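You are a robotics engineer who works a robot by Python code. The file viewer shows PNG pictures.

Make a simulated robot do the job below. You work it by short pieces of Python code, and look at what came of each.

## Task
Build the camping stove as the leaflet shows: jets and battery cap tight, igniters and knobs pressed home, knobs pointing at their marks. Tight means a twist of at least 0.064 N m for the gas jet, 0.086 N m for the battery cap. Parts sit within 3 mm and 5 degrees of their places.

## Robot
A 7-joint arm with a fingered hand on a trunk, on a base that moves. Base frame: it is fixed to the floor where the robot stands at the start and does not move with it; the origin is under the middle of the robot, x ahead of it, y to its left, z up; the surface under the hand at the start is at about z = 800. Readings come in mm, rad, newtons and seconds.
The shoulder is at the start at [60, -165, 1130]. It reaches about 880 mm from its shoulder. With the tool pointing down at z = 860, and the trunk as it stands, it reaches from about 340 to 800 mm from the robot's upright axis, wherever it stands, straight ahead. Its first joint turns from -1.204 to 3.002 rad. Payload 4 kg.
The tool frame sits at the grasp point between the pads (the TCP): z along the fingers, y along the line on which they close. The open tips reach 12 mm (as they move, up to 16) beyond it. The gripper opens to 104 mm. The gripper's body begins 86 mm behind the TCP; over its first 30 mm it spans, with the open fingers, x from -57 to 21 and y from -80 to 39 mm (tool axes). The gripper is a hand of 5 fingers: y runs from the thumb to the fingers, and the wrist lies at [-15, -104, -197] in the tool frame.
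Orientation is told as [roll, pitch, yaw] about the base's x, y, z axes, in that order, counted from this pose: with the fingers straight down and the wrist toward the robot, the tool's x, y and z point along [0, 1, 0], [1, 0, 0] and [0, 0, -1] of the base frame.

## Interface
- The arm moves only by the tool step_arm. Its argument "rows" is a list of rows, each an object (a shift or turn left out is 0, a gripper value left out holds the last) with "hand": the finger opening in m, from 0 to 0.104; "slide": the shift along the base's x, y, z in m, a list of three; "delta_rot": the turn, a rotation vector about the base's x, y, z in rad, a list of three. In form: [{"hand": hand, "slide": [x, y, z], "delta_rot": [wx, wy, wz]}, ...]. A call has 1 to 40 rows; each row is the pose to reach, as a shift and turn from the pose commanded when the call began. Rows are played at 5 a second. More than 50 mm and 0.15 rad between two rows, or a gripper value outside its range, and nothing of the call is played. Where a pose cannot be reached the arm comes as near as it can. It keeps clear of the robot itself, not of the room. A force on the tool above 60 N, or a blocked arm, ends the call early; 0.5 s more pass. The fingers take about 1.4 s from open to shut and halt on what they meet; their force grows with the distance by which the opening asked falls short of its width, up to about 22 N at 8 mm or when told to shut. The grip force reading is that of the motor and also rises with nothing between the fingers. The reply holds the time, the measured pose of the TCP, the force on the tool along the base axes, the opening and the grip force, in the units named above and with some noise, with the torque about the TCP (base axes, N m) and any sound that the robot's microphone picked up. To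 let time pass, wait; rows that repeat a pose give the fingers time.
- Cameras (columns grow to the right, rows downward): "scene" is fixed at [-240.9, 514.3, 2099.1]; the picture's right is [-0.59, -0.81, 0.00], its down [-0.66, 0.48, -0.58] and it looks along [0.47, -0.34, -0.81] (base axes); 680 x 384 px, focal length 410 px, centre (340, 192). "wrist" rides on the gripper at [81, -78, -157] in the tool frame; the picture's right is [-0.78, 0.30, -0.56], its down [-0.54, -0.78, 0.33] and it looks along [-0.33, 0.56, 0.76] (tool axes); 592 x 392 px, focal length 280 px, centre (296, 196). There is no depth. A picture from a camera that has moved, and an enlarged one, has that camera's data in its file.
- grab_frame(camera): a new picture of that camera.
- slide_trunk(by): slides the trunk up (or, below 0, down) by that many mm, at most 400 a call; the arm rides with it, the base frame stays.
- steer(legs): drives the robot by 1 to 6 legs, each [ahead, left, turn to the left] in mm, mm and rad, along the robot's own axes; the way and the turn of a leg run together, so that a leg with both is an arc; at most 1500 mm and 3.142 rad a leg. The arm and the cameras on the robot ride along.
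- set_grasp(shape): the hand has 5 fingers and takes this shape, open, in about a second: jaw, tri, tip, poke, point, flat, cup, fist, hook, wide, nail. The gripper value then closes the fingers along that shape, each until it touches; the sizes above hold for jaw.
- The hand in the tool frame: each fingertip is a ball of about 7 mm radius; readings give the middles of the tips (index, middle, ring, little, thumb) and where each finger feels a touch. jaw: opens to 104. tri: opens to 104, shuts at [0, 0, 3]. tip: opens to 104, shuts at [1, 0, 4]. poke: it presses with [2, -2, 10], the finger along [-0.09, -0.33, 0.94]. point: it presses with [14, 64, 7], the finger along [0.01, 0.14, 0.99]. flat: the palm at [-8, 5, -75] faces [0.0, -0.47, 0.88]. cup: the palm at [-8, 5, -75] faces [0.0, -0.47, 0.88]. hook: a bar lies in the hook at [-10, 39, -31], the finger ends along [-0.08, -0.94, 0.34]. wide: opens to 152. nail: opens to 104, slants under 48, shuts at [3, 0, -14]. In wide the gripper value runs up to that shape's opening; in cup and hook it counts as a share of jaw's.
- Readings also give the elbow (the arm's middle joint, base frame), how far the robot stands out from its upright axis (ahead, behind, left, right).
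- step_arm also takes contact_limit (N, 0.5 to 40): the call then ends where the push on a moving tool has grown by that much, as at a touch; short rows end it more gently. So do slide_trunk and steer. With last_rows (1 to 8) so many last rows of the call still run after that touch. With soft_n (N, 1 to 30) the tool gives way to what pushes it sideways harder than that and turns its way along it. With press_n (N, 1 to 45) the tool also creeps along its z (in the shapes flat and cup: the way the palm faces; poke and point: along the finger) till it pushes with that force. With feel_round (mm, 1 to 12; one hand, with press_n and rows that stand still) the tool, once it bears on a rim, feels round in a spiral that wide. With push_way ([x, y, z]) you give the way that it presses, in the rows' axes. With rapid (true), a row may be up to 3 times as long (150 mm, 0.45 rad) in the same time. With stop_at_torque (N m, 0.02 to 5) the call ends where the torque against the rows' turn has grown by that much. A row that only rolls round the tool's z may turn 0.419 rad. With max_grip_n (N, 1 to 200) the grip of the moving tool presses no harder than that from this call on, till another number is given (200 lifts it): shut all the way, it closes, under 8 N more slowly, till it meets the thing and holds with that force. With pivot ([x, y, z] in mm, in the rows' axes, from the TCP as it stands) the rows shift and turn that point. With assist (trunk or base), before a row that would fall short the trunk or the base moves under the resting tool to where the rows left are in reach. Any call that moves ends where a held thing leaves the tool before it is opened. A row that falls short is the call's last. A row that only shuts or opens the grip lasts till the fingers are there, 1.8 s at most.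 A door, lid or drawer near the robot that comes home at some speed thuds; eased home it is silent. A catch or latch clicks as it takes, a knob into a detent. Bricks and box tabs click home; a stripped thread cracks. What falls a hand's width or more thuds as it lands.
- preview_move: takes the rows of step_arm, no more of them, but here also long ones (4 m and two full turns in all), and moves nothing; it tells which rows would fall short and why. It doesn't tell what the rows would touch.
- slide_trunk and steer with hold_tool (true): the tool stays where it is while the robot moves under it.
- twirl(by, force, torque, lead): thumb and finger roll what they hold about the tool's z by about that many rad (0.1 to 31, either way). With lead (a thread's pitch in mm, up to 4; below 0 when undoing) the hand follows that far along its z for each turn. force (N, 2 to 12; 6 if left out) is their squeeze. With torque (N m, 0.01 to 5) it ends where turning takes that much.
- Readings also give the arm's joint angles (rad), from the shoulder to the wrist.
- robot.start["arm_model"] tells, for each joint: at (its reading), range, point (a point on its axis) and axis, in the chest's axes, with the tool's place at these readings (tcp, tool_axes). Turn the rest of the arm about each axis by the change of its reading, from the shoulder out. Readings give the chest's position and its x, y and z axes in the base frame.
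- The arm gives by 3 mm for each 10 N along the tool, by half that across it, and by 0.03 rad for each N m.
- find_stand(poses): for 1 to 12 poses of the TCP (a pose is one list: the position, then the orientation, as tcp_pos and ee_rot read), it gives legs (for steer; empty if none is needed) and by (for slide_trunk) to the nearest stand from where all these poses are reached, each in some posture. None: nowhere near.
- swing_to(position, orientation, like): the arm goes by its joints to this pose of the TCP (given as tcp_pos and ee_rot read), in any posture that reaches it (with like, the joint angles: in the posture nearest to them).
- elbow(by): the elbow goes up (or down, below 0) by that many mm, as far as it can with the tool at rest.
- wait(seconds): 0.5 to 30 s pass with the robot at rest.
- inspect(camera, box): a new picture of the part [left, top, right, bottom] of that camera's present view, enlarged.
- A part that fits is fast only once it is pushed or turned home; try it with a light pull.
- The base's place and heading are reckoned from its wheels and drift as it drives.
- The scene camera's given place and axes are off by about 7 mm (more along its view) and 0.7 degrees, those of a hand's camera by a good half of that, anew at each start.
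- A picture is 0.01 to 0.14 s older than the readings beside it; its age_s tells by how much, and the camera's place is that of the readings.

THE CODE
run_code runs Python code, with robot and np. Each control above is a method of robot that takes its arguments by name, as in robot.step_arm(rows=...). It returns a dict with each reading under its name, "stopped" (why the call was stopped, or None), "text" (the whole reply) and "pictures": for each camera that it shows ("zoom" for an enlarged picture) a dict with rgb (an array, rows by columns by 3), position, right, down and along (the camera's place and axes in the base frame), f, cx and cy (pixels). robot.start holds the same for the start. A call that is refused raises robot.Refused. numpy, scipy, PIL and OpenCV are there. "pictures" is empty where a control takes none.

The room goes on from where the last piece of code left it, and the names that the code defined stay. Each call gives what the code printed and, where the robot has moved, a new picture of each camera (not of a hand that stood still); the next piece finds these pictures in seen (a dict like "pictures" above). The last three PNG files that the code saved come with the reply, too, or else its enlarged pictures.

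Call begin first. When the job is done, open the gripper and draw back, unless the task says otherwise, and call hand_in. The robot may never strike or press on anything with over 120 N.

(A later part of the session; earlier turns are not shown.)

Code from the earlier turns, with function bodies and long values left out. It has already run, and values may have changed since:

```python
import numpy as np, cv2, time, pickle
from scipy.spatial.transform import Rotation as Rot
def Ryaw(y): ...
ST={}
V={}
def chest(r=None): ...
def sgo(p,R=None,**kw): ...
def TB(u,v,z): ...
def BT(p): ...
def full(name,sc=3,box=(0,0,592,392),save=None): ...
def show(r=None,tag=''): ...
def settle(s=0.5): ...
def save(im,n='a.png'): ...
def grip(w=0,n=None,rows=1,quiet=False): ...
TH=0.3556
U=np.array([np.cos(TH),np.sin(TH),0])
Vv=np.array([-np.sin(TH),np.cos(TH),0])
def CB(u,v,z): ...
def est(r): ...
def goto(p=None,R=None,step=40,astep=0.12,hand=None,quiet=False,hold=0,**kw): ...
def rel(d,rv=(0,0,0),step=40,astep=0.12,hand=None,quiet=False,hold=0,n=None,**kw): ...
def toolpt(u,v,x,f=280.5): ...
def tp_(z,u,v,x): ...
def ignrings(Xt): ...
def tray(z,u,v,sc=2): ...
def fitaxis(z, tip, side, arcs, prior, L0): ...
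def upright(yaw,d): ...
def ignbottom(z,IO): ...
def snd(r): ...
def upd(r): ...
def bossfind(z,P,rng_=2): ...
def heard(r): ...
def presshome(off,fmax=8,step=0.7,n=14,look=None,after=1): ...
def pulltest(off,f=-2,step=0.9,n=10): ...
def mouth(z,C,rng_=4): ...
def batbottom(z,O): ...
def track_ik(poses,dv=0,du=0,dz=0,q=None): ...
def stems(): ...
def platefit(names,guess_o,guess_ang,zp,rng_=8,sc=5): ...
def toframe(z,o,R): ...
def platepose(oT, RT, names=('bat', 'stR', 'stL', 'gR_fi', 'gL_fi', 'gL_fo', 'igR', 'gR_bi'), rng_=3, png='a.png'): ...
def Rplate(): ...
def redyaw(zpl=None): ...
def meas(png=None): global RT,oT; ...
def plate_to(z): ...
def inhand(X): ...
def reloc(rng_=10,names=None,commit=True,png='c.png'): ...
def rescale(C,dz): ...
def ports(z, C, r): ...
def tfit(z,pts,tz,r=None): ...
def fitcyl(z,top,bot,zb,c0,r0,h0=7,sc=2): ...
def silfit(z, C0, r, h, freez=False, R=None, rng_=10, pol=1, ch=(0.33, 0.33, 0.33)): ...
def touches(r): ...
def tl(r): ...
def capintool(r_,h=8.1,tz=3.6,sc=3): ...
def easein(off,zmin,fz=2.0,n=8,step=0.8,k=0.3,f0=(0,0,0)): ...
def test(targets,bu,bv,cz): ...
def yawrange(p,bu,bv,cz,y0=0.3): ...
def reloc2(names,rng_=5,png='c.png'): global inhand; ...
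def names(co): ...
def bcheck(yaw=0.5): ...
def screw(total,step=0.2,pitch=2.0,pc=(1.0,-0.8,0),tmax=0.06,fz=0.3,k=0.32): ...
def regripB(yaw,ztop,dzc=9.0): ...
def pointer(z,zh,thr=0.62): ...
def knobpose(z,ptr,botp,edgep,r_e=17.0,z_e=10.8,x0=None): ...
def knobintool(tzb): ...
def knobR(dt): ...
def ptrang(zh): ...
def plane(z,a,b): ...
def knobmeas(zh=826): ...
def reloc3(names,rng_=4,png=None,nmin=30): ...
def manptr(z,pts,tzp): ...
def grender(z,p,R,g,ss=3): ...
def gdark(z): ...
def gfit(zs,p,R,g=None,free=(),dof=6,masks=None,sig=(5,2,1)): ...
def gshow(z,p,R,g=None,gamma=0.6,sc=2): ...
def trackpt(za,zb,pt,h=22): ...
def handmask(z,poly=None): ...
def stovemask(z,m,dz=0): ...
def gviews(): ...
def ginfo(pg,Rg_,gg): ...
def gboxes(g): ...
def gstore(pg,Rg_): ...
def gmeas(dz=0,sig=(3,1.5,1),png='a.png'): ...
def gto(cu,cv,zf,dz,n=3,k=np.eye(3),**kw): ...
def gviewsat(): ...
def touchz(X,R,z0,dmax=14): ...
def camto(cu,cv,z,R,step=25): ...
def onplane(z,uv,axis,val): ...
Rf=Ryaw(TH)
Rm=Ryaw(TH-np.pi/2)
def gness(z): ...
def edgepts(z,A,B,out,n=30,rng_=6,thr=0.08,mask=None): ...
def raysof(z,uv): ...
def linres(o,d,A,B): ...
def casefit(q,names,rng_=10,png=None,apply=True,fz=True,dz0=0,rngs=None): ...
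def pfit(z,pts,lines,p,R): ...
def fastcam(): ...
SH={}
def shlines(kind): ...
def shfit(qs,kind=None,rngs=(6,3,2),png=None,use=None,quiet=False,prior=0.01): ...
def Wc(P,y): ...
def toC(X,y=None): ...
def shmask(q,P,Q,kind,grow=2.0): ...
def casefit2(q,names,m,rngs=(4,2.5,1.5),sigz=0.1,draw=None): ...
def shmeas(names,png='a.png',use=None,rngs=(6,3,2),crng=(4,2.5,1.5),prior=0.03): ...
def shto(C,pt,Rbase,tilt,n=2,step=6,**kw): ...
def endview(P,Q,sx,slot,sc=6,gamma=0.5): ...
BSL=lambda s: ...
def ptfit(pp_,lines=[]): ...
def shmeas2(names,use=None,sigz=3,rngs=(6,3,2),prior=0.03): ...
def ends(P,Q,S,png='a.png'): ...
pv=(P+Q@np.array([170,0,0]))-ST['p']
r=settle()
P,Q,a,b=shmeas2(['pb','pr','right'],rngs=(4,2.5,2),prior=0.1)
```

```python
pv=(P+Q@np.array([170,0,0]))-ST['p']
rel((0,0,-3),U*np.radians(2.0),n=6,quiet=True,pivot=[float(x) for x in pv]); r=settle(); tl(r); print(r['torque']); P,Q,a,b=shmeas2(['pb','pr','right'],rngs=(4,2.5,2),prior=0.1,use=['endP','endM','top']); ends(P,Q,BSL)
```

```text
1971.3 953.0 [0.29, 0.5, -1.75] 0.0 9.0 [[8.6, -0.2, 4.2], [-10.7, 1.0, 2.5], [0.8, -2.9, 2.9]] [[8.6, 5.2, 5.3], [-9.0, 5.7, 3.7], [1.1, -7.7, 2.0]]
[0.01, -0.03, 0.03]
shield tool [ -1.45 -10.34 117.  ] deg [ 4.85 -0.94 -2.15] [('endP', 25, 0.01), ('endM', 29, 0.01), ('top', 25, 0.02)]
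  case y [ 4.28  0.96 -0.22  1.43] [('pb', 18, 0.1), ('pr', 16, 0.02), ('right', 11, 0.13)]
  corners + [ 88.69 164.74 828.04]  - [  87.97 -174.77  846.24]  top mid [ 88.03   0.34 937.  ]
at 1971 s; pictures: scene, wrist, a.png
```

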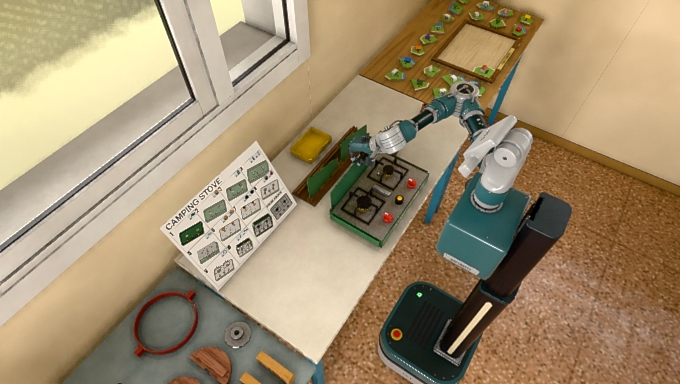

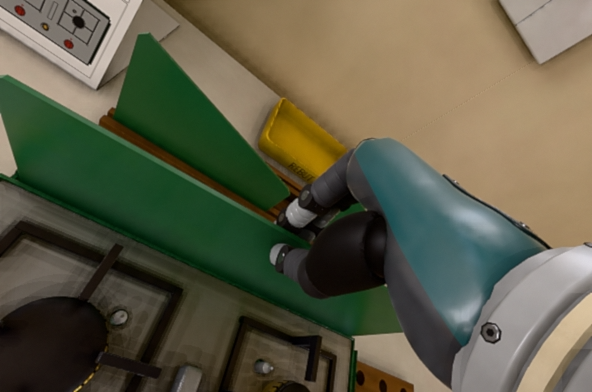

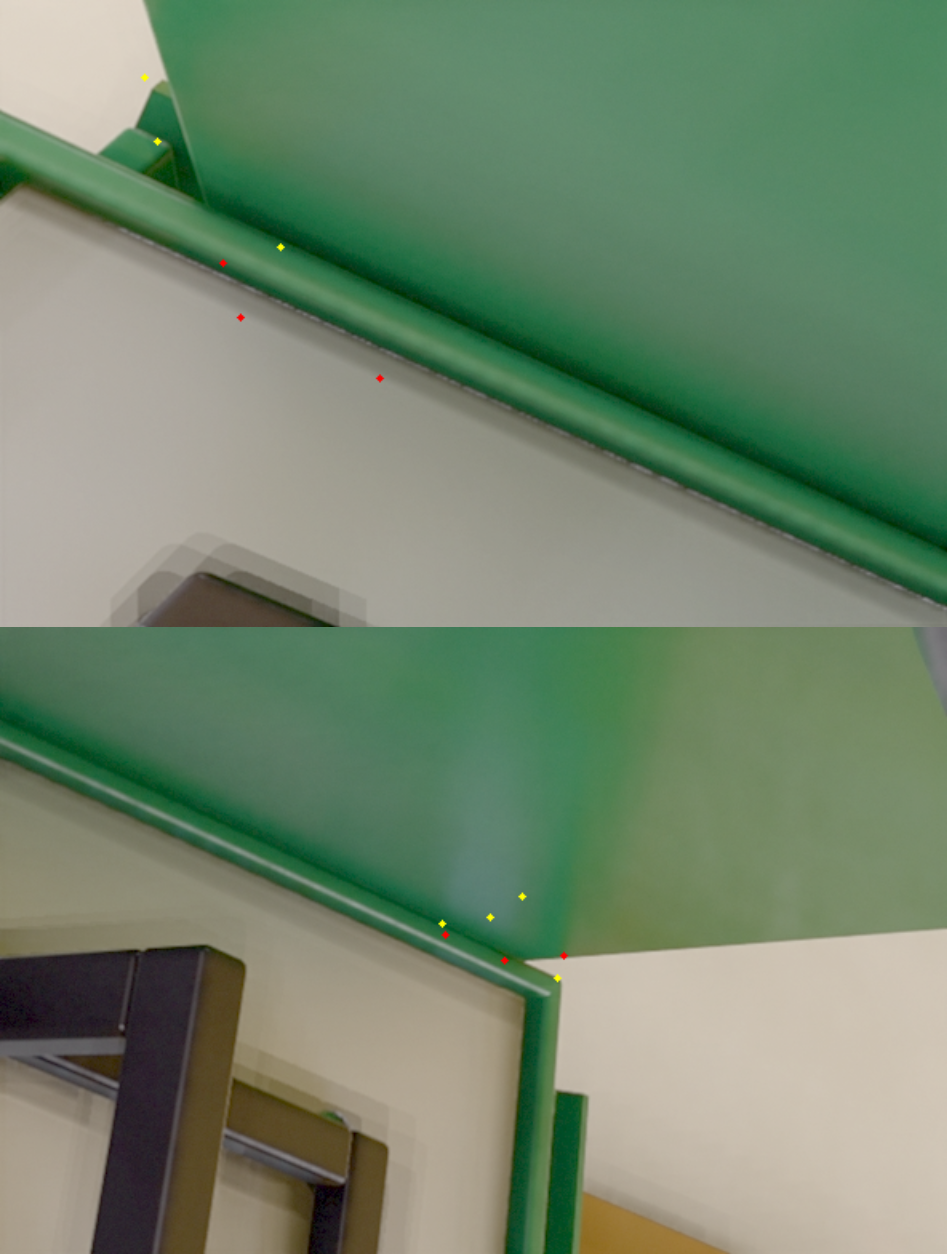

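```python
rel(Vv*6.0,step=1.5,quiet=True); r=settle(); tl(r); print(r['torque']); P,Q,a,b=shmeas2(['pb','pr','right'],rngs=(4,2.5,2),prior=0.1,use=['endP','endM','top']); ends(P,Q,BSL)
```

```text
1972.8 952.3 [0.43, -0.32, -1.77] 0.0 9.6 [[9.8, 0.0, 3.9], [-9.8, 1.2, 3.6], [0.8, -3.1, 3.6]] [[9.1, 4.8, 4.3], [-9.0, 5.7, 3.7], [0.4, -8.6, 1.2]]
[-0.06, -0.02, 0.03]
shield tool [ -3.16 -10.72 116.78] deg [ 5.07 -1.72 -2.24] [('endP', 32, 0.01), ('endM', 28, 0.01), ('top', 24, 0.01)]
  case y [ 4.35  0.29 -0.1   1.43] [('pb', 14, 0.09), ('pr', 15, 0.02), ('right', 7, 0.2)]
  corners + [ 88.78 168.61 824.85]  - [  87.81 -170.57  848.55]  top mid [ 88.41   5.99 936.46]
at 1973 s; pictures: scene, wrist, a.png
```

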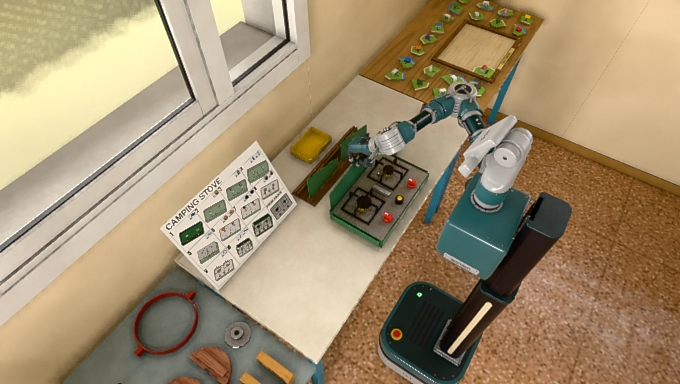

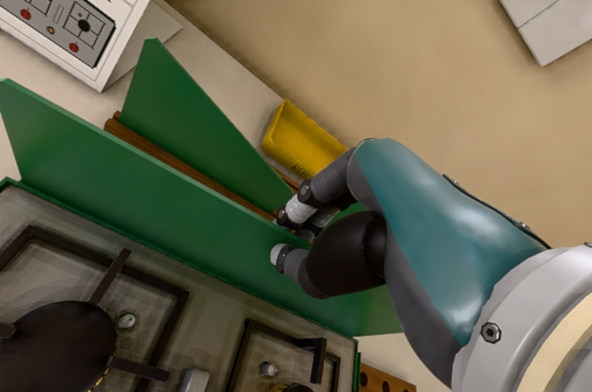

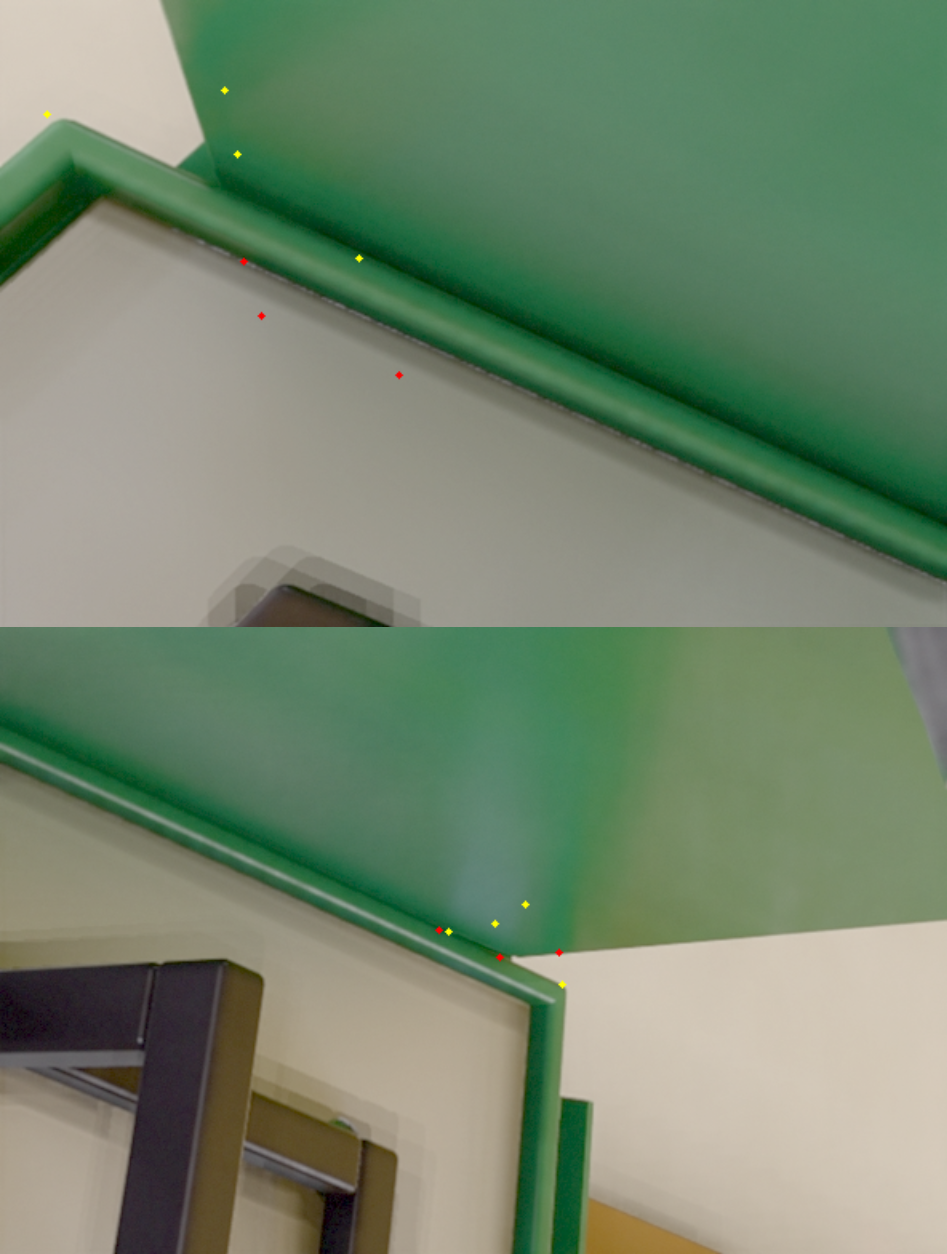

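```python
rel((0,0,-7),step=1.5,quiet=True); r=settle(); tl(r); print(r['torque']); P,Q,a,b=shmeas2(['pb','pr','right'],rngs=(4,2.5,2),prior=0.1,use=['endP','endM','top']); ends(P,Q,BSL)
```

```text
1974.8 945.9 [1.01, -2.08, -0.68] 0.0 8.8 [[8.7, 0.0, 4.0], [-9.1, 0.5, 3.3], [0.6, -3.4, 2.9]] [[9.1, 4.8, 4.3], [-8.7, 4.6, 3.3], [0.4, -8.6, 1.2]]
[-0.04, -0.06, 0.03]
shield tool [ -3.5  -10.1  116.74] deg [ 4.75 -1.71 -2.25] [('endP', 30, 0.01), ('endM', 24, 0.01), ('top', 24, 0.02)]
  case y [4.12 0.8  0.03 1.43] [('pb', 3, 0.03), ('pr', 15, 0.02), ('right', 7, 0.22)]
  corners + [ 88.49 168.88 820.08]  - [  87.65 -170.5   840.6 ]  top mid [ 88.25   5.22 930.16]
at 1975 s; pictures: scene, wrist, a.png
```

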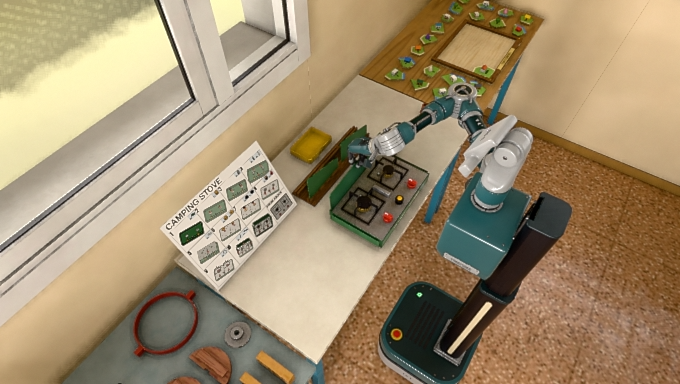

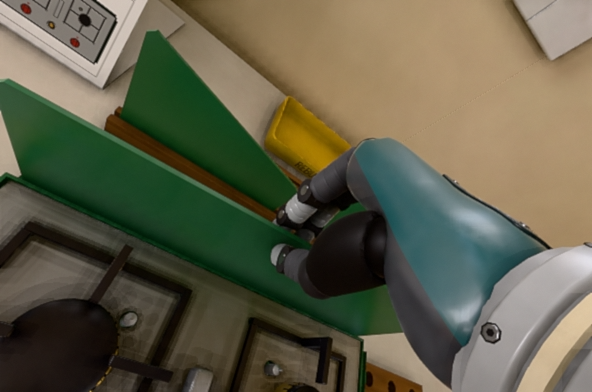

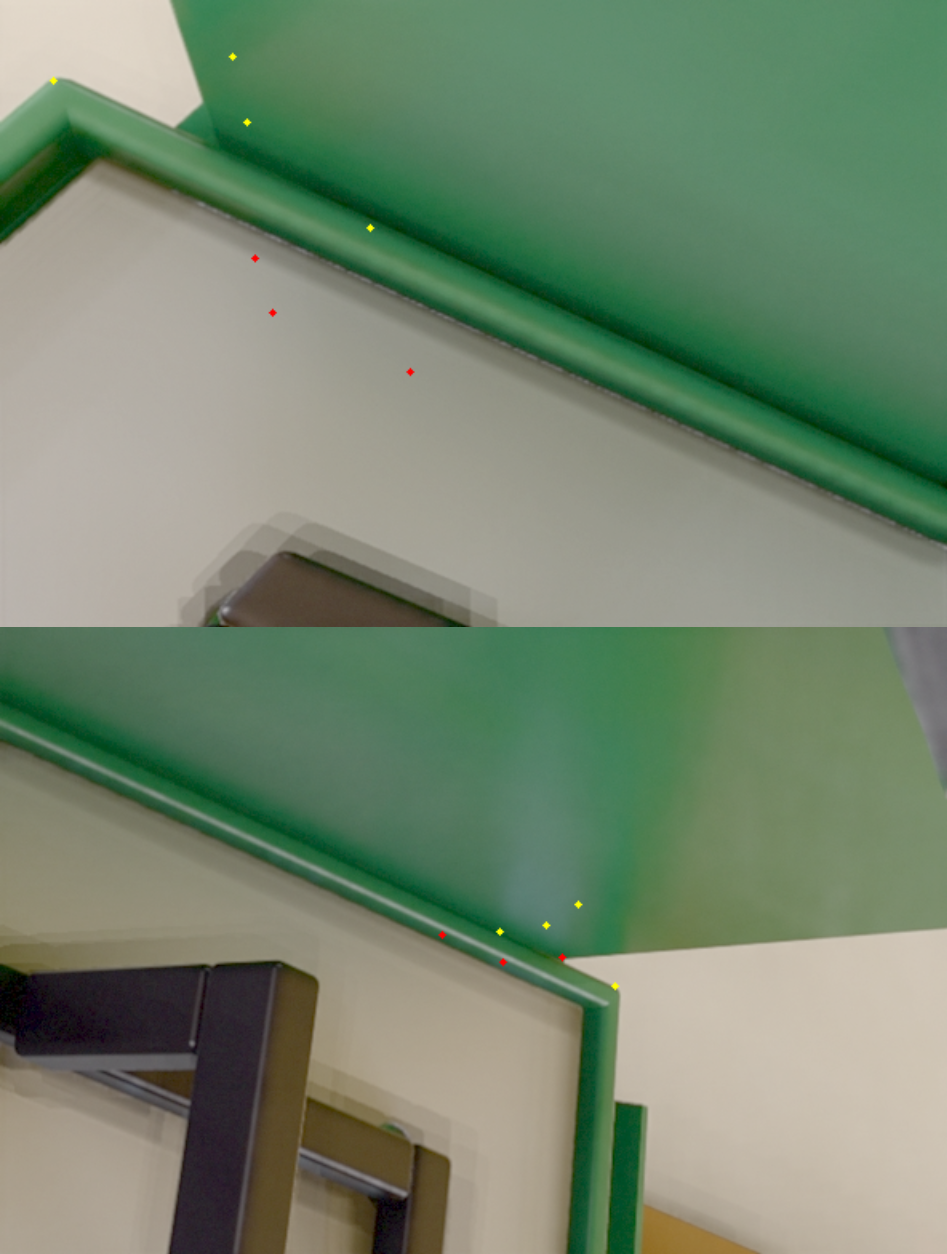

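```python
pv=(P+Q@np.array([0,0,-10]))-ST['p']
rel(-Vv*1.0+[0,0,-4],U*np.radians(3.2),n=6,quiet=True,pivot=[float(x) for x in pv]); r=settle(); tl(r); print(r['torque'])
def shonly():
    q=full('cur',3); P,Q=shfit(q,rngs=(4,2.5,2),prior=0.1,use=['endP','endM','top']); L=170 if SH['kind']=='B' else 95
    print('  corners +',toC(P+Q@np.array([L,0,0])).round(2),' -',toC(P+Q@np.array([-L,0,0])).round(2),' top mid',toC(P+Q@np.array([0,0,-100])).round(2)); return P,Q
P,Q=shonly()
r=rel((0,0,-18),step=1.5,contact_limit=3.5); r=settle(); tl(r); print(r['torque']); P,Q=shonly(); ends(P,Q,BSL)
```

```text
1976.8 941.6 [-0.11, -0.39, -1.91] 0.0 9.4 [[8.5, -0.1, 4.4], [-8.5, 0.8, 2.7], [0.6, -3.8, 2.6]] [[9.1, 4.8, 4.3], [-9.3, 5.8, 4.5], [0.4, -8.6, 1.2]]
[-0.02, -0.04, 0.03]
shield tool [ -2.36 -11.52 116.55] deg [ 5.4  -1.19 -2.13] [('endP', 31, 0.01), ('endM', 22, 0.03), ('top', 25, 0.03)]
  corners + [ 88.15 171.   826.48]  - [  87.87 -169.    825.33]  top mid [ 89.08   0.66 925.9 ]
 t 1978.8 p [ 498.2 -100.7  936. ] e [ 0.03 -0.08  0.32] raw [488.3, -87.5, 936.5] F [-0.9, 0.1, 0.2] T [0.03, 0.02, -0.01] w 0.0 g 9.0 stop: stopped in row 7: the force on the tool changed by as much as was asked; the commanded pose now lies on the row's line, as far along as the tool got
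    | touch: [[9.5, -0.7, 4.5], [-9.1, 0.3, 3.8], -, -, [1.3, -2.9, 3.7]]
    | stops so far: 1, the hardest at 63 N
    | stopped in row 7: the force on the tool changed by as much as was asked; the commanded pose now lies on the row's line, as far along as the tool got
1979.3 936.0 [-0.29, 0.8, 0.41] 0.0 9.2 [[8.0, -0.1, 3.7], [-8.5, 0.1, 3.2], [1.5, -3.5, 3.9]] [[9.0, 4.9, 4.4], [-9.3, 5.8, 4.5], [0.7, -7.6, 3.4]]
[0.02, -0.01, 0.0]
shield tool [ -2.14 -10.66 116.87] deg [ 4.87 -1.06 -2.21] [('endP', 27, 0.01), ('endM', 20, 0.02), ('top', 24, 0.01)]
  corners + [ 87.75 170.29 820.89]  - [  88.29 -169.71  819.29]  top mid [ 88.13  -0.18 920.09]
at 1979 s; pictures: scene, wrist, a.png
```

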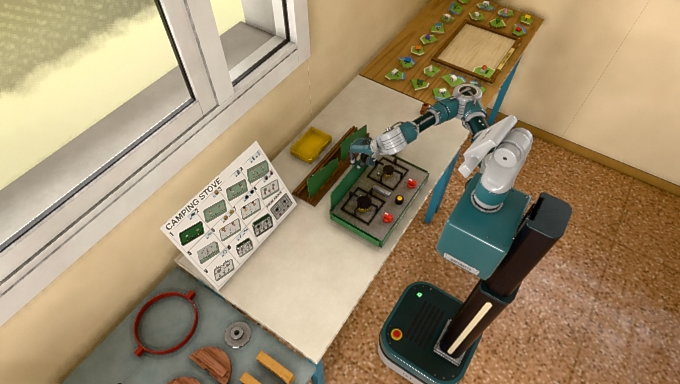

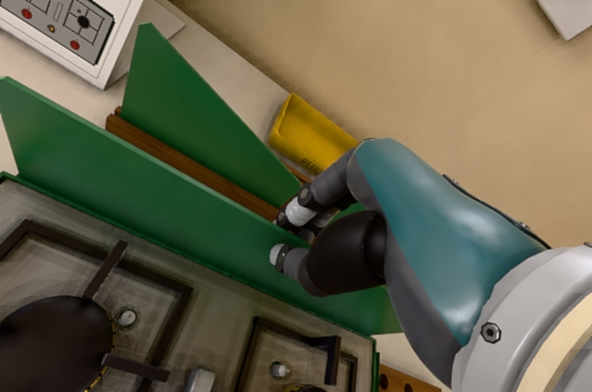

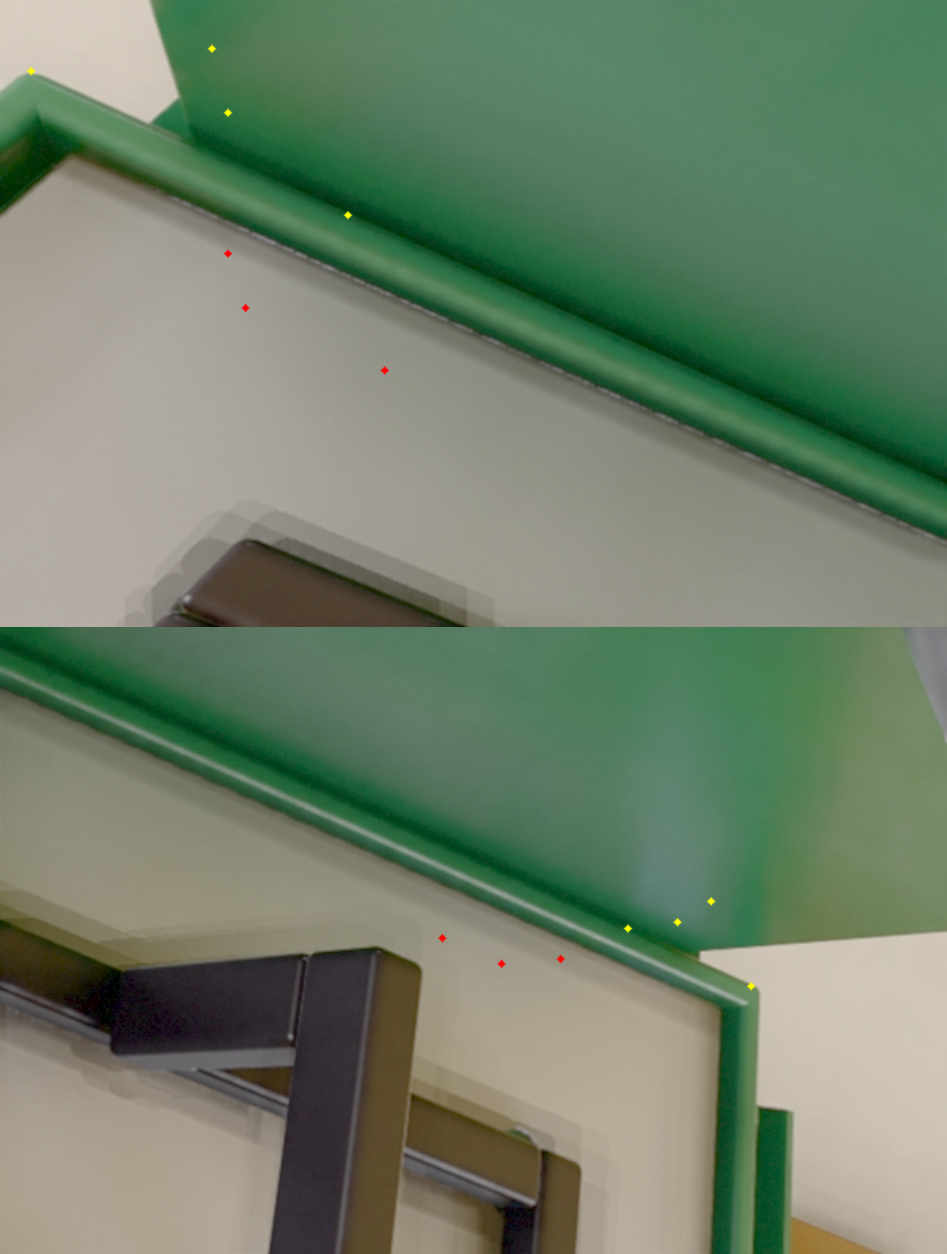

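```python
for i in range(5):
    rel((0,0,-0.8),quiet=True); r=settle(); tl(r)
    if r['mean force'][2]>3.5: break
P,Q=shonly()
for i in range(5):
    rel((0,0,0.7),quiet=True); r=settle(); tl(r)
    if r['mean force'][2]<0.8: break
P,Q=shonly()
```

```text
1980.0 936.0 [0.0, 0.61, 0.3] 0.0 9.3 [[9.0, -0.2, 4.3], [-9.2, -0.2, 3.0], [1.5, -3.3, 2.7]] [[9.0, 4.9, 4.4], [-9.3, 5.8, 4.5], [0.7, -7.6, 3.4]]
1980.9 935.3 [0.1, 0.93, 0.84] 0.0 8.3 [[9.2, -0.6, 4.2], [-9.3, 0.2, 3.0], [1.1, -3.0, 3.4]] [[9.0, 4.9, 4.4], [-8.5, 5.5, 3.9], [0.7, -7.6, 3.4]]
1981.8 935.7 [-0.18, 1.1, 3.32] 0.0 8.6 [[9.2, 0.4, 4.2], [-8.7, 0.2, 2.7], [1.1, -2.8, 3.2]] [[8.8, 3.9, 5.4], [-8.5, 5.5, 3.9], [0.7, -7.6, 3.4]]
1982.8 935.0 [0.08, 0.19, 4.84] 0.0 9.3 [[8.8, -0.1, 3.8], [-9.6, 0.2, 2.7], [0.7, -2.9, 3.2]] [[8.8, 3.9, 5.4], [-8.5, 5.5, 3.9], [0.7, -7.6, 3.4]]
shield tool [ -2.05 -10.58 116.42] deg [ 4.85 -1.14 -2.22] [('endP', 26, 0.0), ('endM', 20, 0.02), ('top', 24, 0.02)]
  corners + [ 88.38 169.55 820.2 ]  - [  88.16 -170.45  818.77]  top mid [ 88.08  -0.87 919.48]
1983.6 935.4 [-0.05, 0.27, 3.93] 0.0 9.0 [[8.7, -0.7, 3.6], [-8.8, -0.2, 2.2], [0.4, -2.9, 3.3]] [[8.8, 3.9, 5.4], [-9.2, 6.7, 3.6], [0.7, -7.6, 3.4]]
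1984.4 935.4 [-0.11, 0.27, 3.77] 0.0 9.1 [[9.1, 0.5, 4.6], [-9.1, -0.3, 2.6], [0.4, -3.7, 3.4]] [[8.8, 3.9, 5.4], [-8.1, 6.1, 4.2], [0.7, -7.6, 3.4]]
1985.3 935.5 [-0.53, 0.3, 2.0] 0.0 9.2 [[9.3, 0.0, 4.6], [-8.2, -0.4, 3.6], [1.1, -2.4, 2.1]] [[8.8, 3.9, 5.4], [-8.1, 6.1, 4.2], [0.7, -7.6, 3.4]]
1986.3 935.4 [0.58, -0.67, 0.05] 0.0 9.3 [[9.9, -0.3, 3.6], [-8.9, -0.1, 4.2], [1.0, -2.3, 3.2]] [[8.8, 3.9, 5.4], [-8.1, 6.1, 4.2], [0.7, -7.6, 3.4]]
shield tool [ -1.89  -9.97 117.16] deg [ 4.52 -1.06 -2.25] [('endP', 26, 0.0), ('endM', 19, 0.02), ('top', 24, 0.02)]
  corners + [ 87.85 170.28 820.12]  - [  87.94 -169.72  818.33]  top mid [ 87.51  -0.25 919.23]
at 1986 s; pictures: scene, wrist, 4580_zoom.png, 4581_zoom.png, 4582_zoom.png
```

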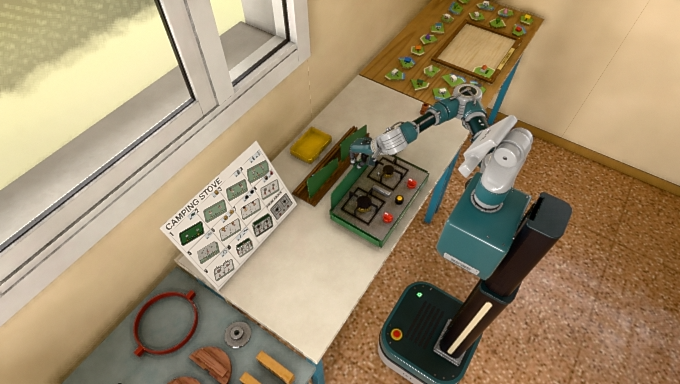

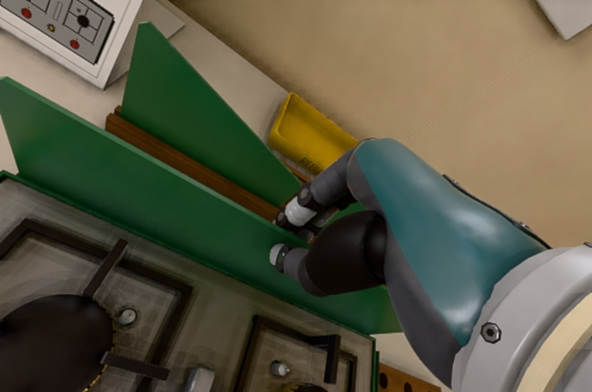

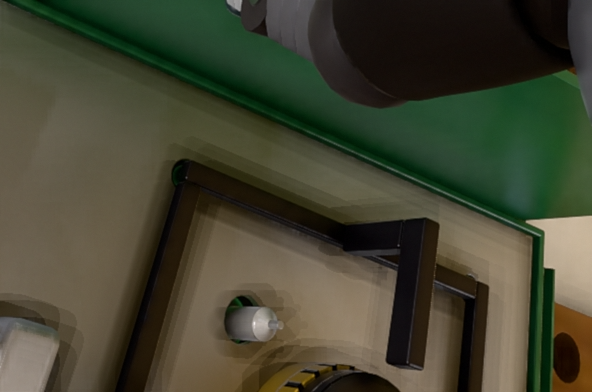

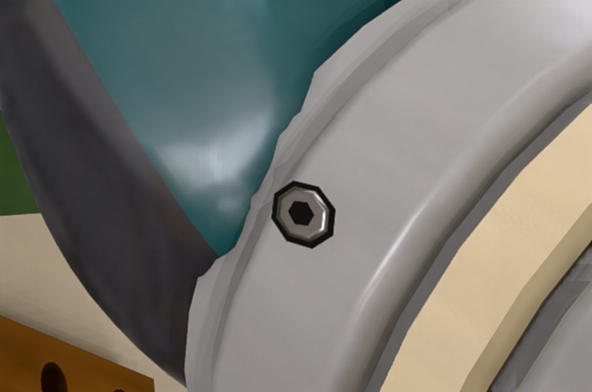

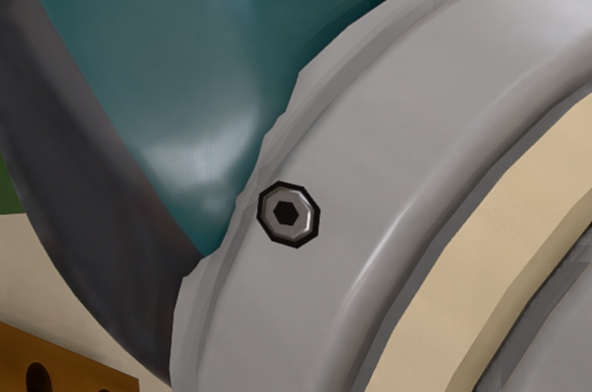

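```python
r=grip(28,9); r=settle(1.0); tl(r); P,Q=shonly()
PBK,QBK=P,Q
r=rel(-(ST['R'][:,2])*12+[0,0,-0],step=4,quiet=True,contact_limit=1.5)
r=rel((0,0,35),step=6,quiet=True,contact_limit=1.5); r=settle(); tl(r)
SH['o']=ST['R'].T@(PBK-ST['p']); SH['R']=ST['R'].T@QBK
P,Q,a,b=shmeas2(['pb','pr','pl','left','right'],rngs=(4,2.5,2),prior=0.1,use=['endP','endM','top'],sigz=0.1); save(V['cur']['rgb'],'a.png')
```

```text
t 1988.6 p [ 497.9 -100.   935.4] e [ 0.03 -0.09  0.32] raw [488.2, -88.8, 936.6] F [0.1, -0.27, 0.12] T [0.01, 0.02, 0.0] w 26.0 g 0.0 stop: None
    | stops so far: 1, the hardest at 63 N
    tips [7.7, 21.6, 5.1] [0.4, -22.4, 3.1]
1989.6 935.4 [-0.23, -0.07, 0.07] 26.0 0.1 [] [[7.7, 21.6, 5.1], [-7.4, 20.9, 3.9], [0.4, -22.4, 3.1]]
shield tool [ -3.07 -10.24 116.42] deg [ 5.54 -1.1  -2.22] [('endP', 33, 0.0), ('endM', 20, 0.02), ('top', 24, 0.02)]
  corners + [ 88.55 170.43 820.68]  - [  88.94 -169.57  819.08]  top mid [ 89.86  -0.04 919.87]
1993.1 983.1 [-0.52, -0.07, -0.17] 26.0 0.1 [] [[7.7, 21.6, 5.1], [-7.4, 20.9, 3.9], [0.4, -22.4, 3.1]]
shield tool [ -3.1  -13.55 164.1 ] deg [ 5.63 -1.21 -2.13] [('endP', 44, 0.0), ('endM', 39, 0.02), ('top', 32, 0.08)]
  case y [4.33 0.77 0.15 1.38] [('pb', 3, 0.1), ('pr', 16, 0.06), ('pl', 4, 0.03), ('right', 11, 0.14)]
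  corners + [ 88.61 170.85 820.21]  - [  88.2  -169.14  819.44]  top mid [ 89.76   0.63 919.81]
at 1993 s; pictures: scene, wrist, a.png
```

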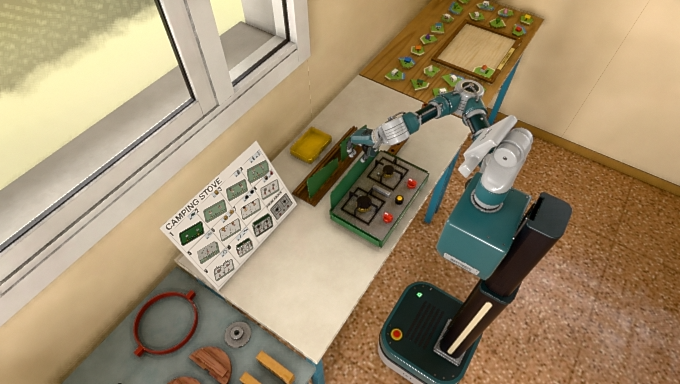

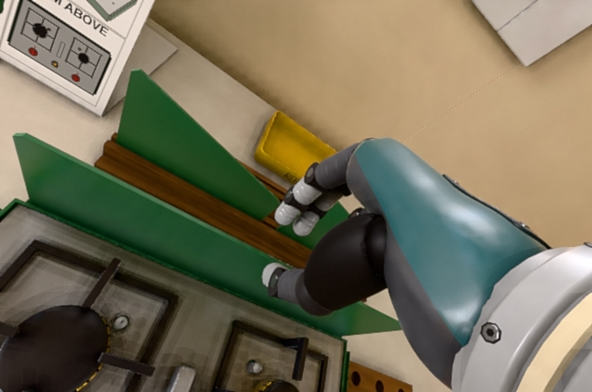

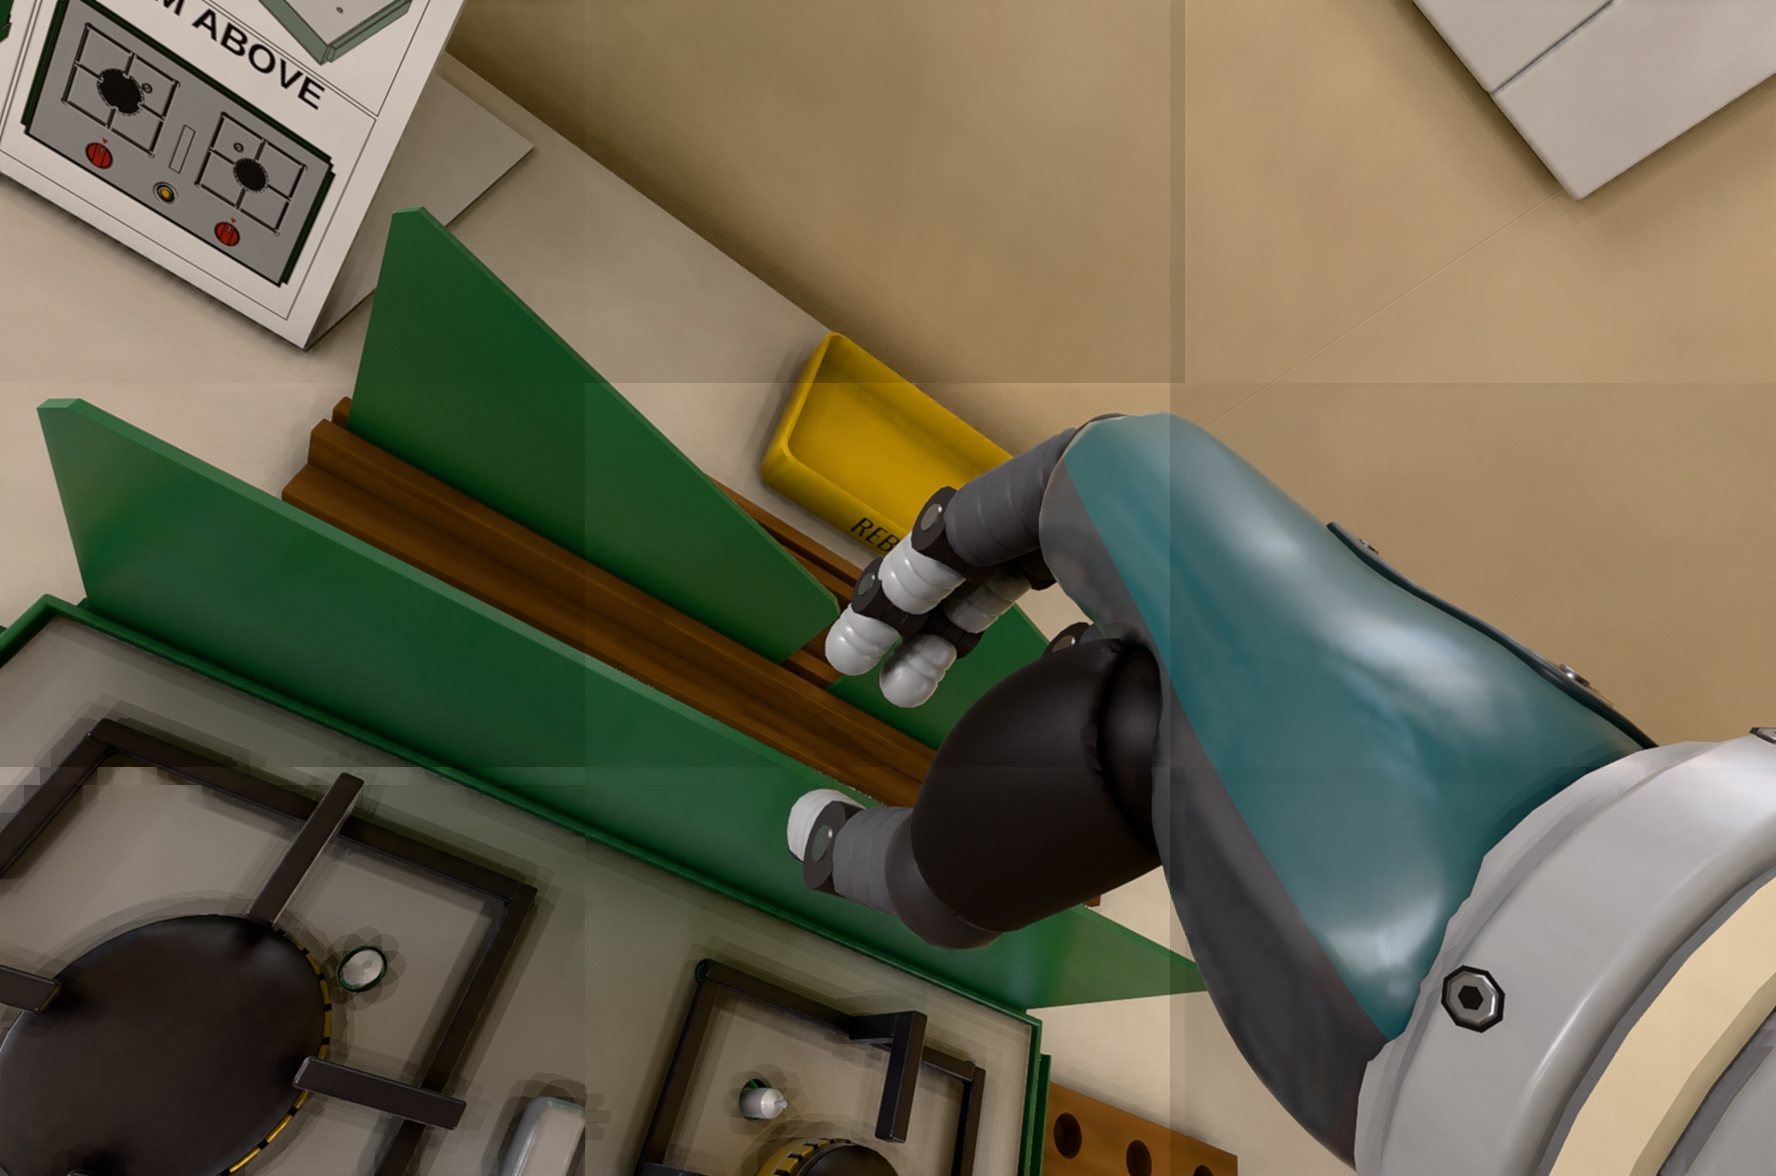

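```python
goto(ST['p']+[0,0,60],Rf,step=20,quiet=True); print(BT(chest()[0]))
Rh=Ryaw(TH-np.pi/4)
tg=[('pick',TB(534,-409,897),Rf),('pick hi',TB(534,-409,1060),Rf),('mid',TB(310,-460,1060),Rh),('place hi',TB(320,-448,1000),Rm),('place',TB(326,-448,910),Rm)]
for b in ((-84,-20,1200),(-84,-20,1260),(-84,60,1230),(-20,80,1230)):
    print(b); test(tg,*b)
```

```text
[ -84.3  -142.25 1161.4 ]
(-84, -20, 1200)
   pick | near: e0 m1.08 j4 [ 1.23  1.18 -1.42  1.43  1.24 -0.77  0.37] elbow [ 121. -486. 1154.] | best [(np.float64(1.08), 4), (np.float64(0.78), 6)]
   pick hi | near: e0 m0.87 j6 [ 1.51  1.2  -1.32  1.47  1.35 -1.14  0.29] elbow [ 121. -489. 1197.] | best [(np.float64(0.87), 6), (np.float64(0.82), 3)]
   mid | near: e0 m0.31 j4 [ 1.43  1.77 -1.25  2.2   1.09 -1.48  1.23] elbow [ -68. -518. 1213.] | best [(np.float64(0.31), 4), (np.float64(0.31), 4)]
   place hi | near: e0 m0.08 j6 [ 1.6   1.47 -1.61  2.09  1.02 -1.92  2.11] elbow [  35. -516. 1201.] | best [(np.float64(0.43), 4), (np.float64(0.34), 6)]
   place | near: e0 m0.26 j6 [ 1.32  1.42 -1.59  2.03  0.9  -1.74  2.22] elbow [  49. -513. 1182.] | best [(np.float64(0.43), 1), (np.float64(0.37), 1)]
(-84, -20, 1260)
   pick | near: e0 m1.10 j3 [ 1.15  1.13 -1.47  1.35  1.21 -0.64  0.39] elbow [ 130. -478. 1195.] | best [(np.float64(1.1), 3), (np.float64(1.01), 6)]
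   pick hi | near: e0 m1.00 j6 [ 1.4   1.21 -1.35  1.48  1.31 -1.01  0.32] elbow [ 116. -491. 1241.] | best [(np.float64(1.0), 6), (np.float64(0.8), 6)]
   mid | near: e0 m0.29 j4 [ 1.34  1.79 -1.38  2.22  0.96 -1.32  1.34] elbow [ -71. -518. 1276.] | best [(np.float64(0.29), 4), (np.float64(0.29), 4)]
   place hi | near: e0 m0.20 j6 [ 1.39  1.45 -1.58  2.07  0.94 -1.8   2.19] elbow [  39. -515. 1249.] | best [(np.float64(0.44), 4), (np.float64(0.21), 6)]
   place | near: e0 m0.37 j6 [ 1.15  1.36 -1.58  1.96  0.82 -1.63  2.3 ] elbow [  62. -509. 1223.] | best [(np.float64(0.37), 6), (np.float64(0.32), 2)]
(-84, 60, 1230)
   pick | near: e0 m1.13 j4 [ 1.18  1.17 -1.42  1.17  1.51 -0.67  0.  ] elbow [ 120. -405. 1176.] | best [(np.float64(1.13), 4), (np.float64(1.01), 6)]
   pick hi | near: e0 m0.96 j6 [ 1.45  1.23 -1.32  1.26  1.47 -1.05  0.03] elbow [ 111. -413. 1219.] | best [(np.float64(0.96), 6), (np.float64(0.49), 2)]
   mid | near: e0 m0.50 j4 [ 1.41  1.85 -1.36  2.01  1.09 -1.25  1.05] elbow [ -93. -434. 1246.] | best [(np.float64(0.5), 4), (np.float64(0.5), 4)]
   place hi | near: e0 m0.29 j6 [ 1.34  1.57 -1.44  1.93  0.93 -1.71  1.93] elbow [   1. -441. 1228.] | best [(np.float64(0.59), 4), (np.float64(0.51), 2)]
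   place | near: e0 m0.48 j6 [ 1.18  1.49 -1.53  1.84  0.85 -1.53  2.07] elbow [  23. -438. 1213.] | best [(np.float64(0.51), 6), (np.float64(0.48), 6)]
(-20, 80, 1230)
   pick | near: e0 m1.10 j3 [ 1.15  1.37 -1.46  1.37  1.53 -0.6   0.03] elbow [ 126. -409. 1195.] | best [(np.float64(1.1), 3), (np.float64(0.13), 1)]
   pick hi | near: e0 m0.98 j6 [ 1.43  1.43 -1.33  1.46  1.52 -1.03  0.04] elbow [ 111. -414. 1225.] | best [(np.float64(0.98), 6), (np.float64(0.63), 1)]
   mid | near: e0 m0.43 j4 [ 1.44  2.06 -1.4   2.09  1.14 -1.17  0.94] elbow [ -95. -393. 1252.] | best [(np.float64(0.43), 4), (np.float64(0.43), 4)]
   place hi | near: e0 m0.40 j6 [ 1.2   1.78 -1.37  2.06  0.95 -1.61  1.91] elbow [  -2. -418. 1252.] | best [(np.float64(0.45), 4), (np.float64(0.4), 6)]
   place | near: e0 m0.54 j4 [ 1.12  1.68 -1.55  1.98  0.83 -1.43  2.08] elbow [  29. -421. 1238.] | best [(np.float64(0.54), 4), (np.float64(0.54), 4)]
at 1994 s; pictures: scene, wrist
```

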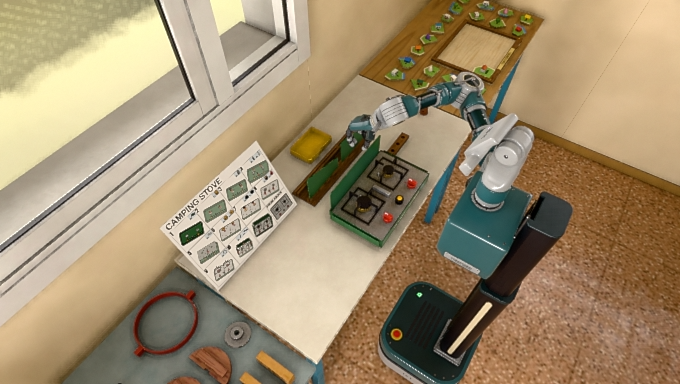

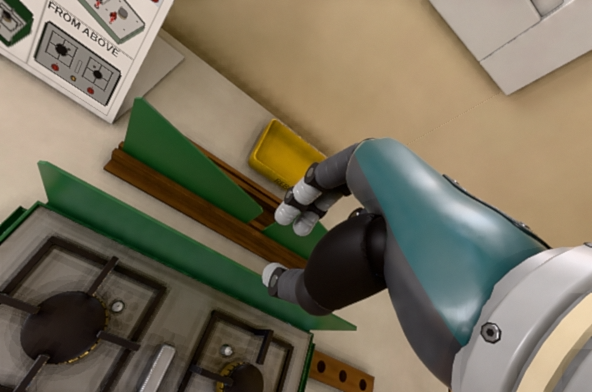

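```python
r=upd(robot.slide_trunk(by=80)); r=upd(robot.steer(legs=[[20,200,0]])); show(r); print(BT(chest()[0]),BT(ST['p']))
sgo(CB(-10,-10,1030),Rf,step=30,quiet=True); settle()
q=full('rl',3); y=casefit(q,['pb','pl','pr','left','right','front'],8,'a.png',apply=False,dz0=2)
```

```text
t 1997.8 p [ 443.    92.9 1122.1] e [-0.   -0.    0.35] raw [431.6, 104.6, 1124.2] F [0.0, -0.4, -0.3] T [0.0, -0.01, -0.01] w 26.0 g 0.1 stop: None
    | stops so far: 1, the hardest at 63 N
[ -68.6    59.72 1239.7 ] [ 447.59  -67.12 1122.06]
casefit du,dv [2.18 0.2 ] yaw mrad -3.0 dz -0.06 [('pb', 21, 0.11), ('pl', 35, 0.29), ('pr', 26, 0.11), ('left', 31, 0.17), ('right', 27, 0.05), ('front', 12, 0.15)]
at 2001 s; pictures: scene, wrist, a.png
```

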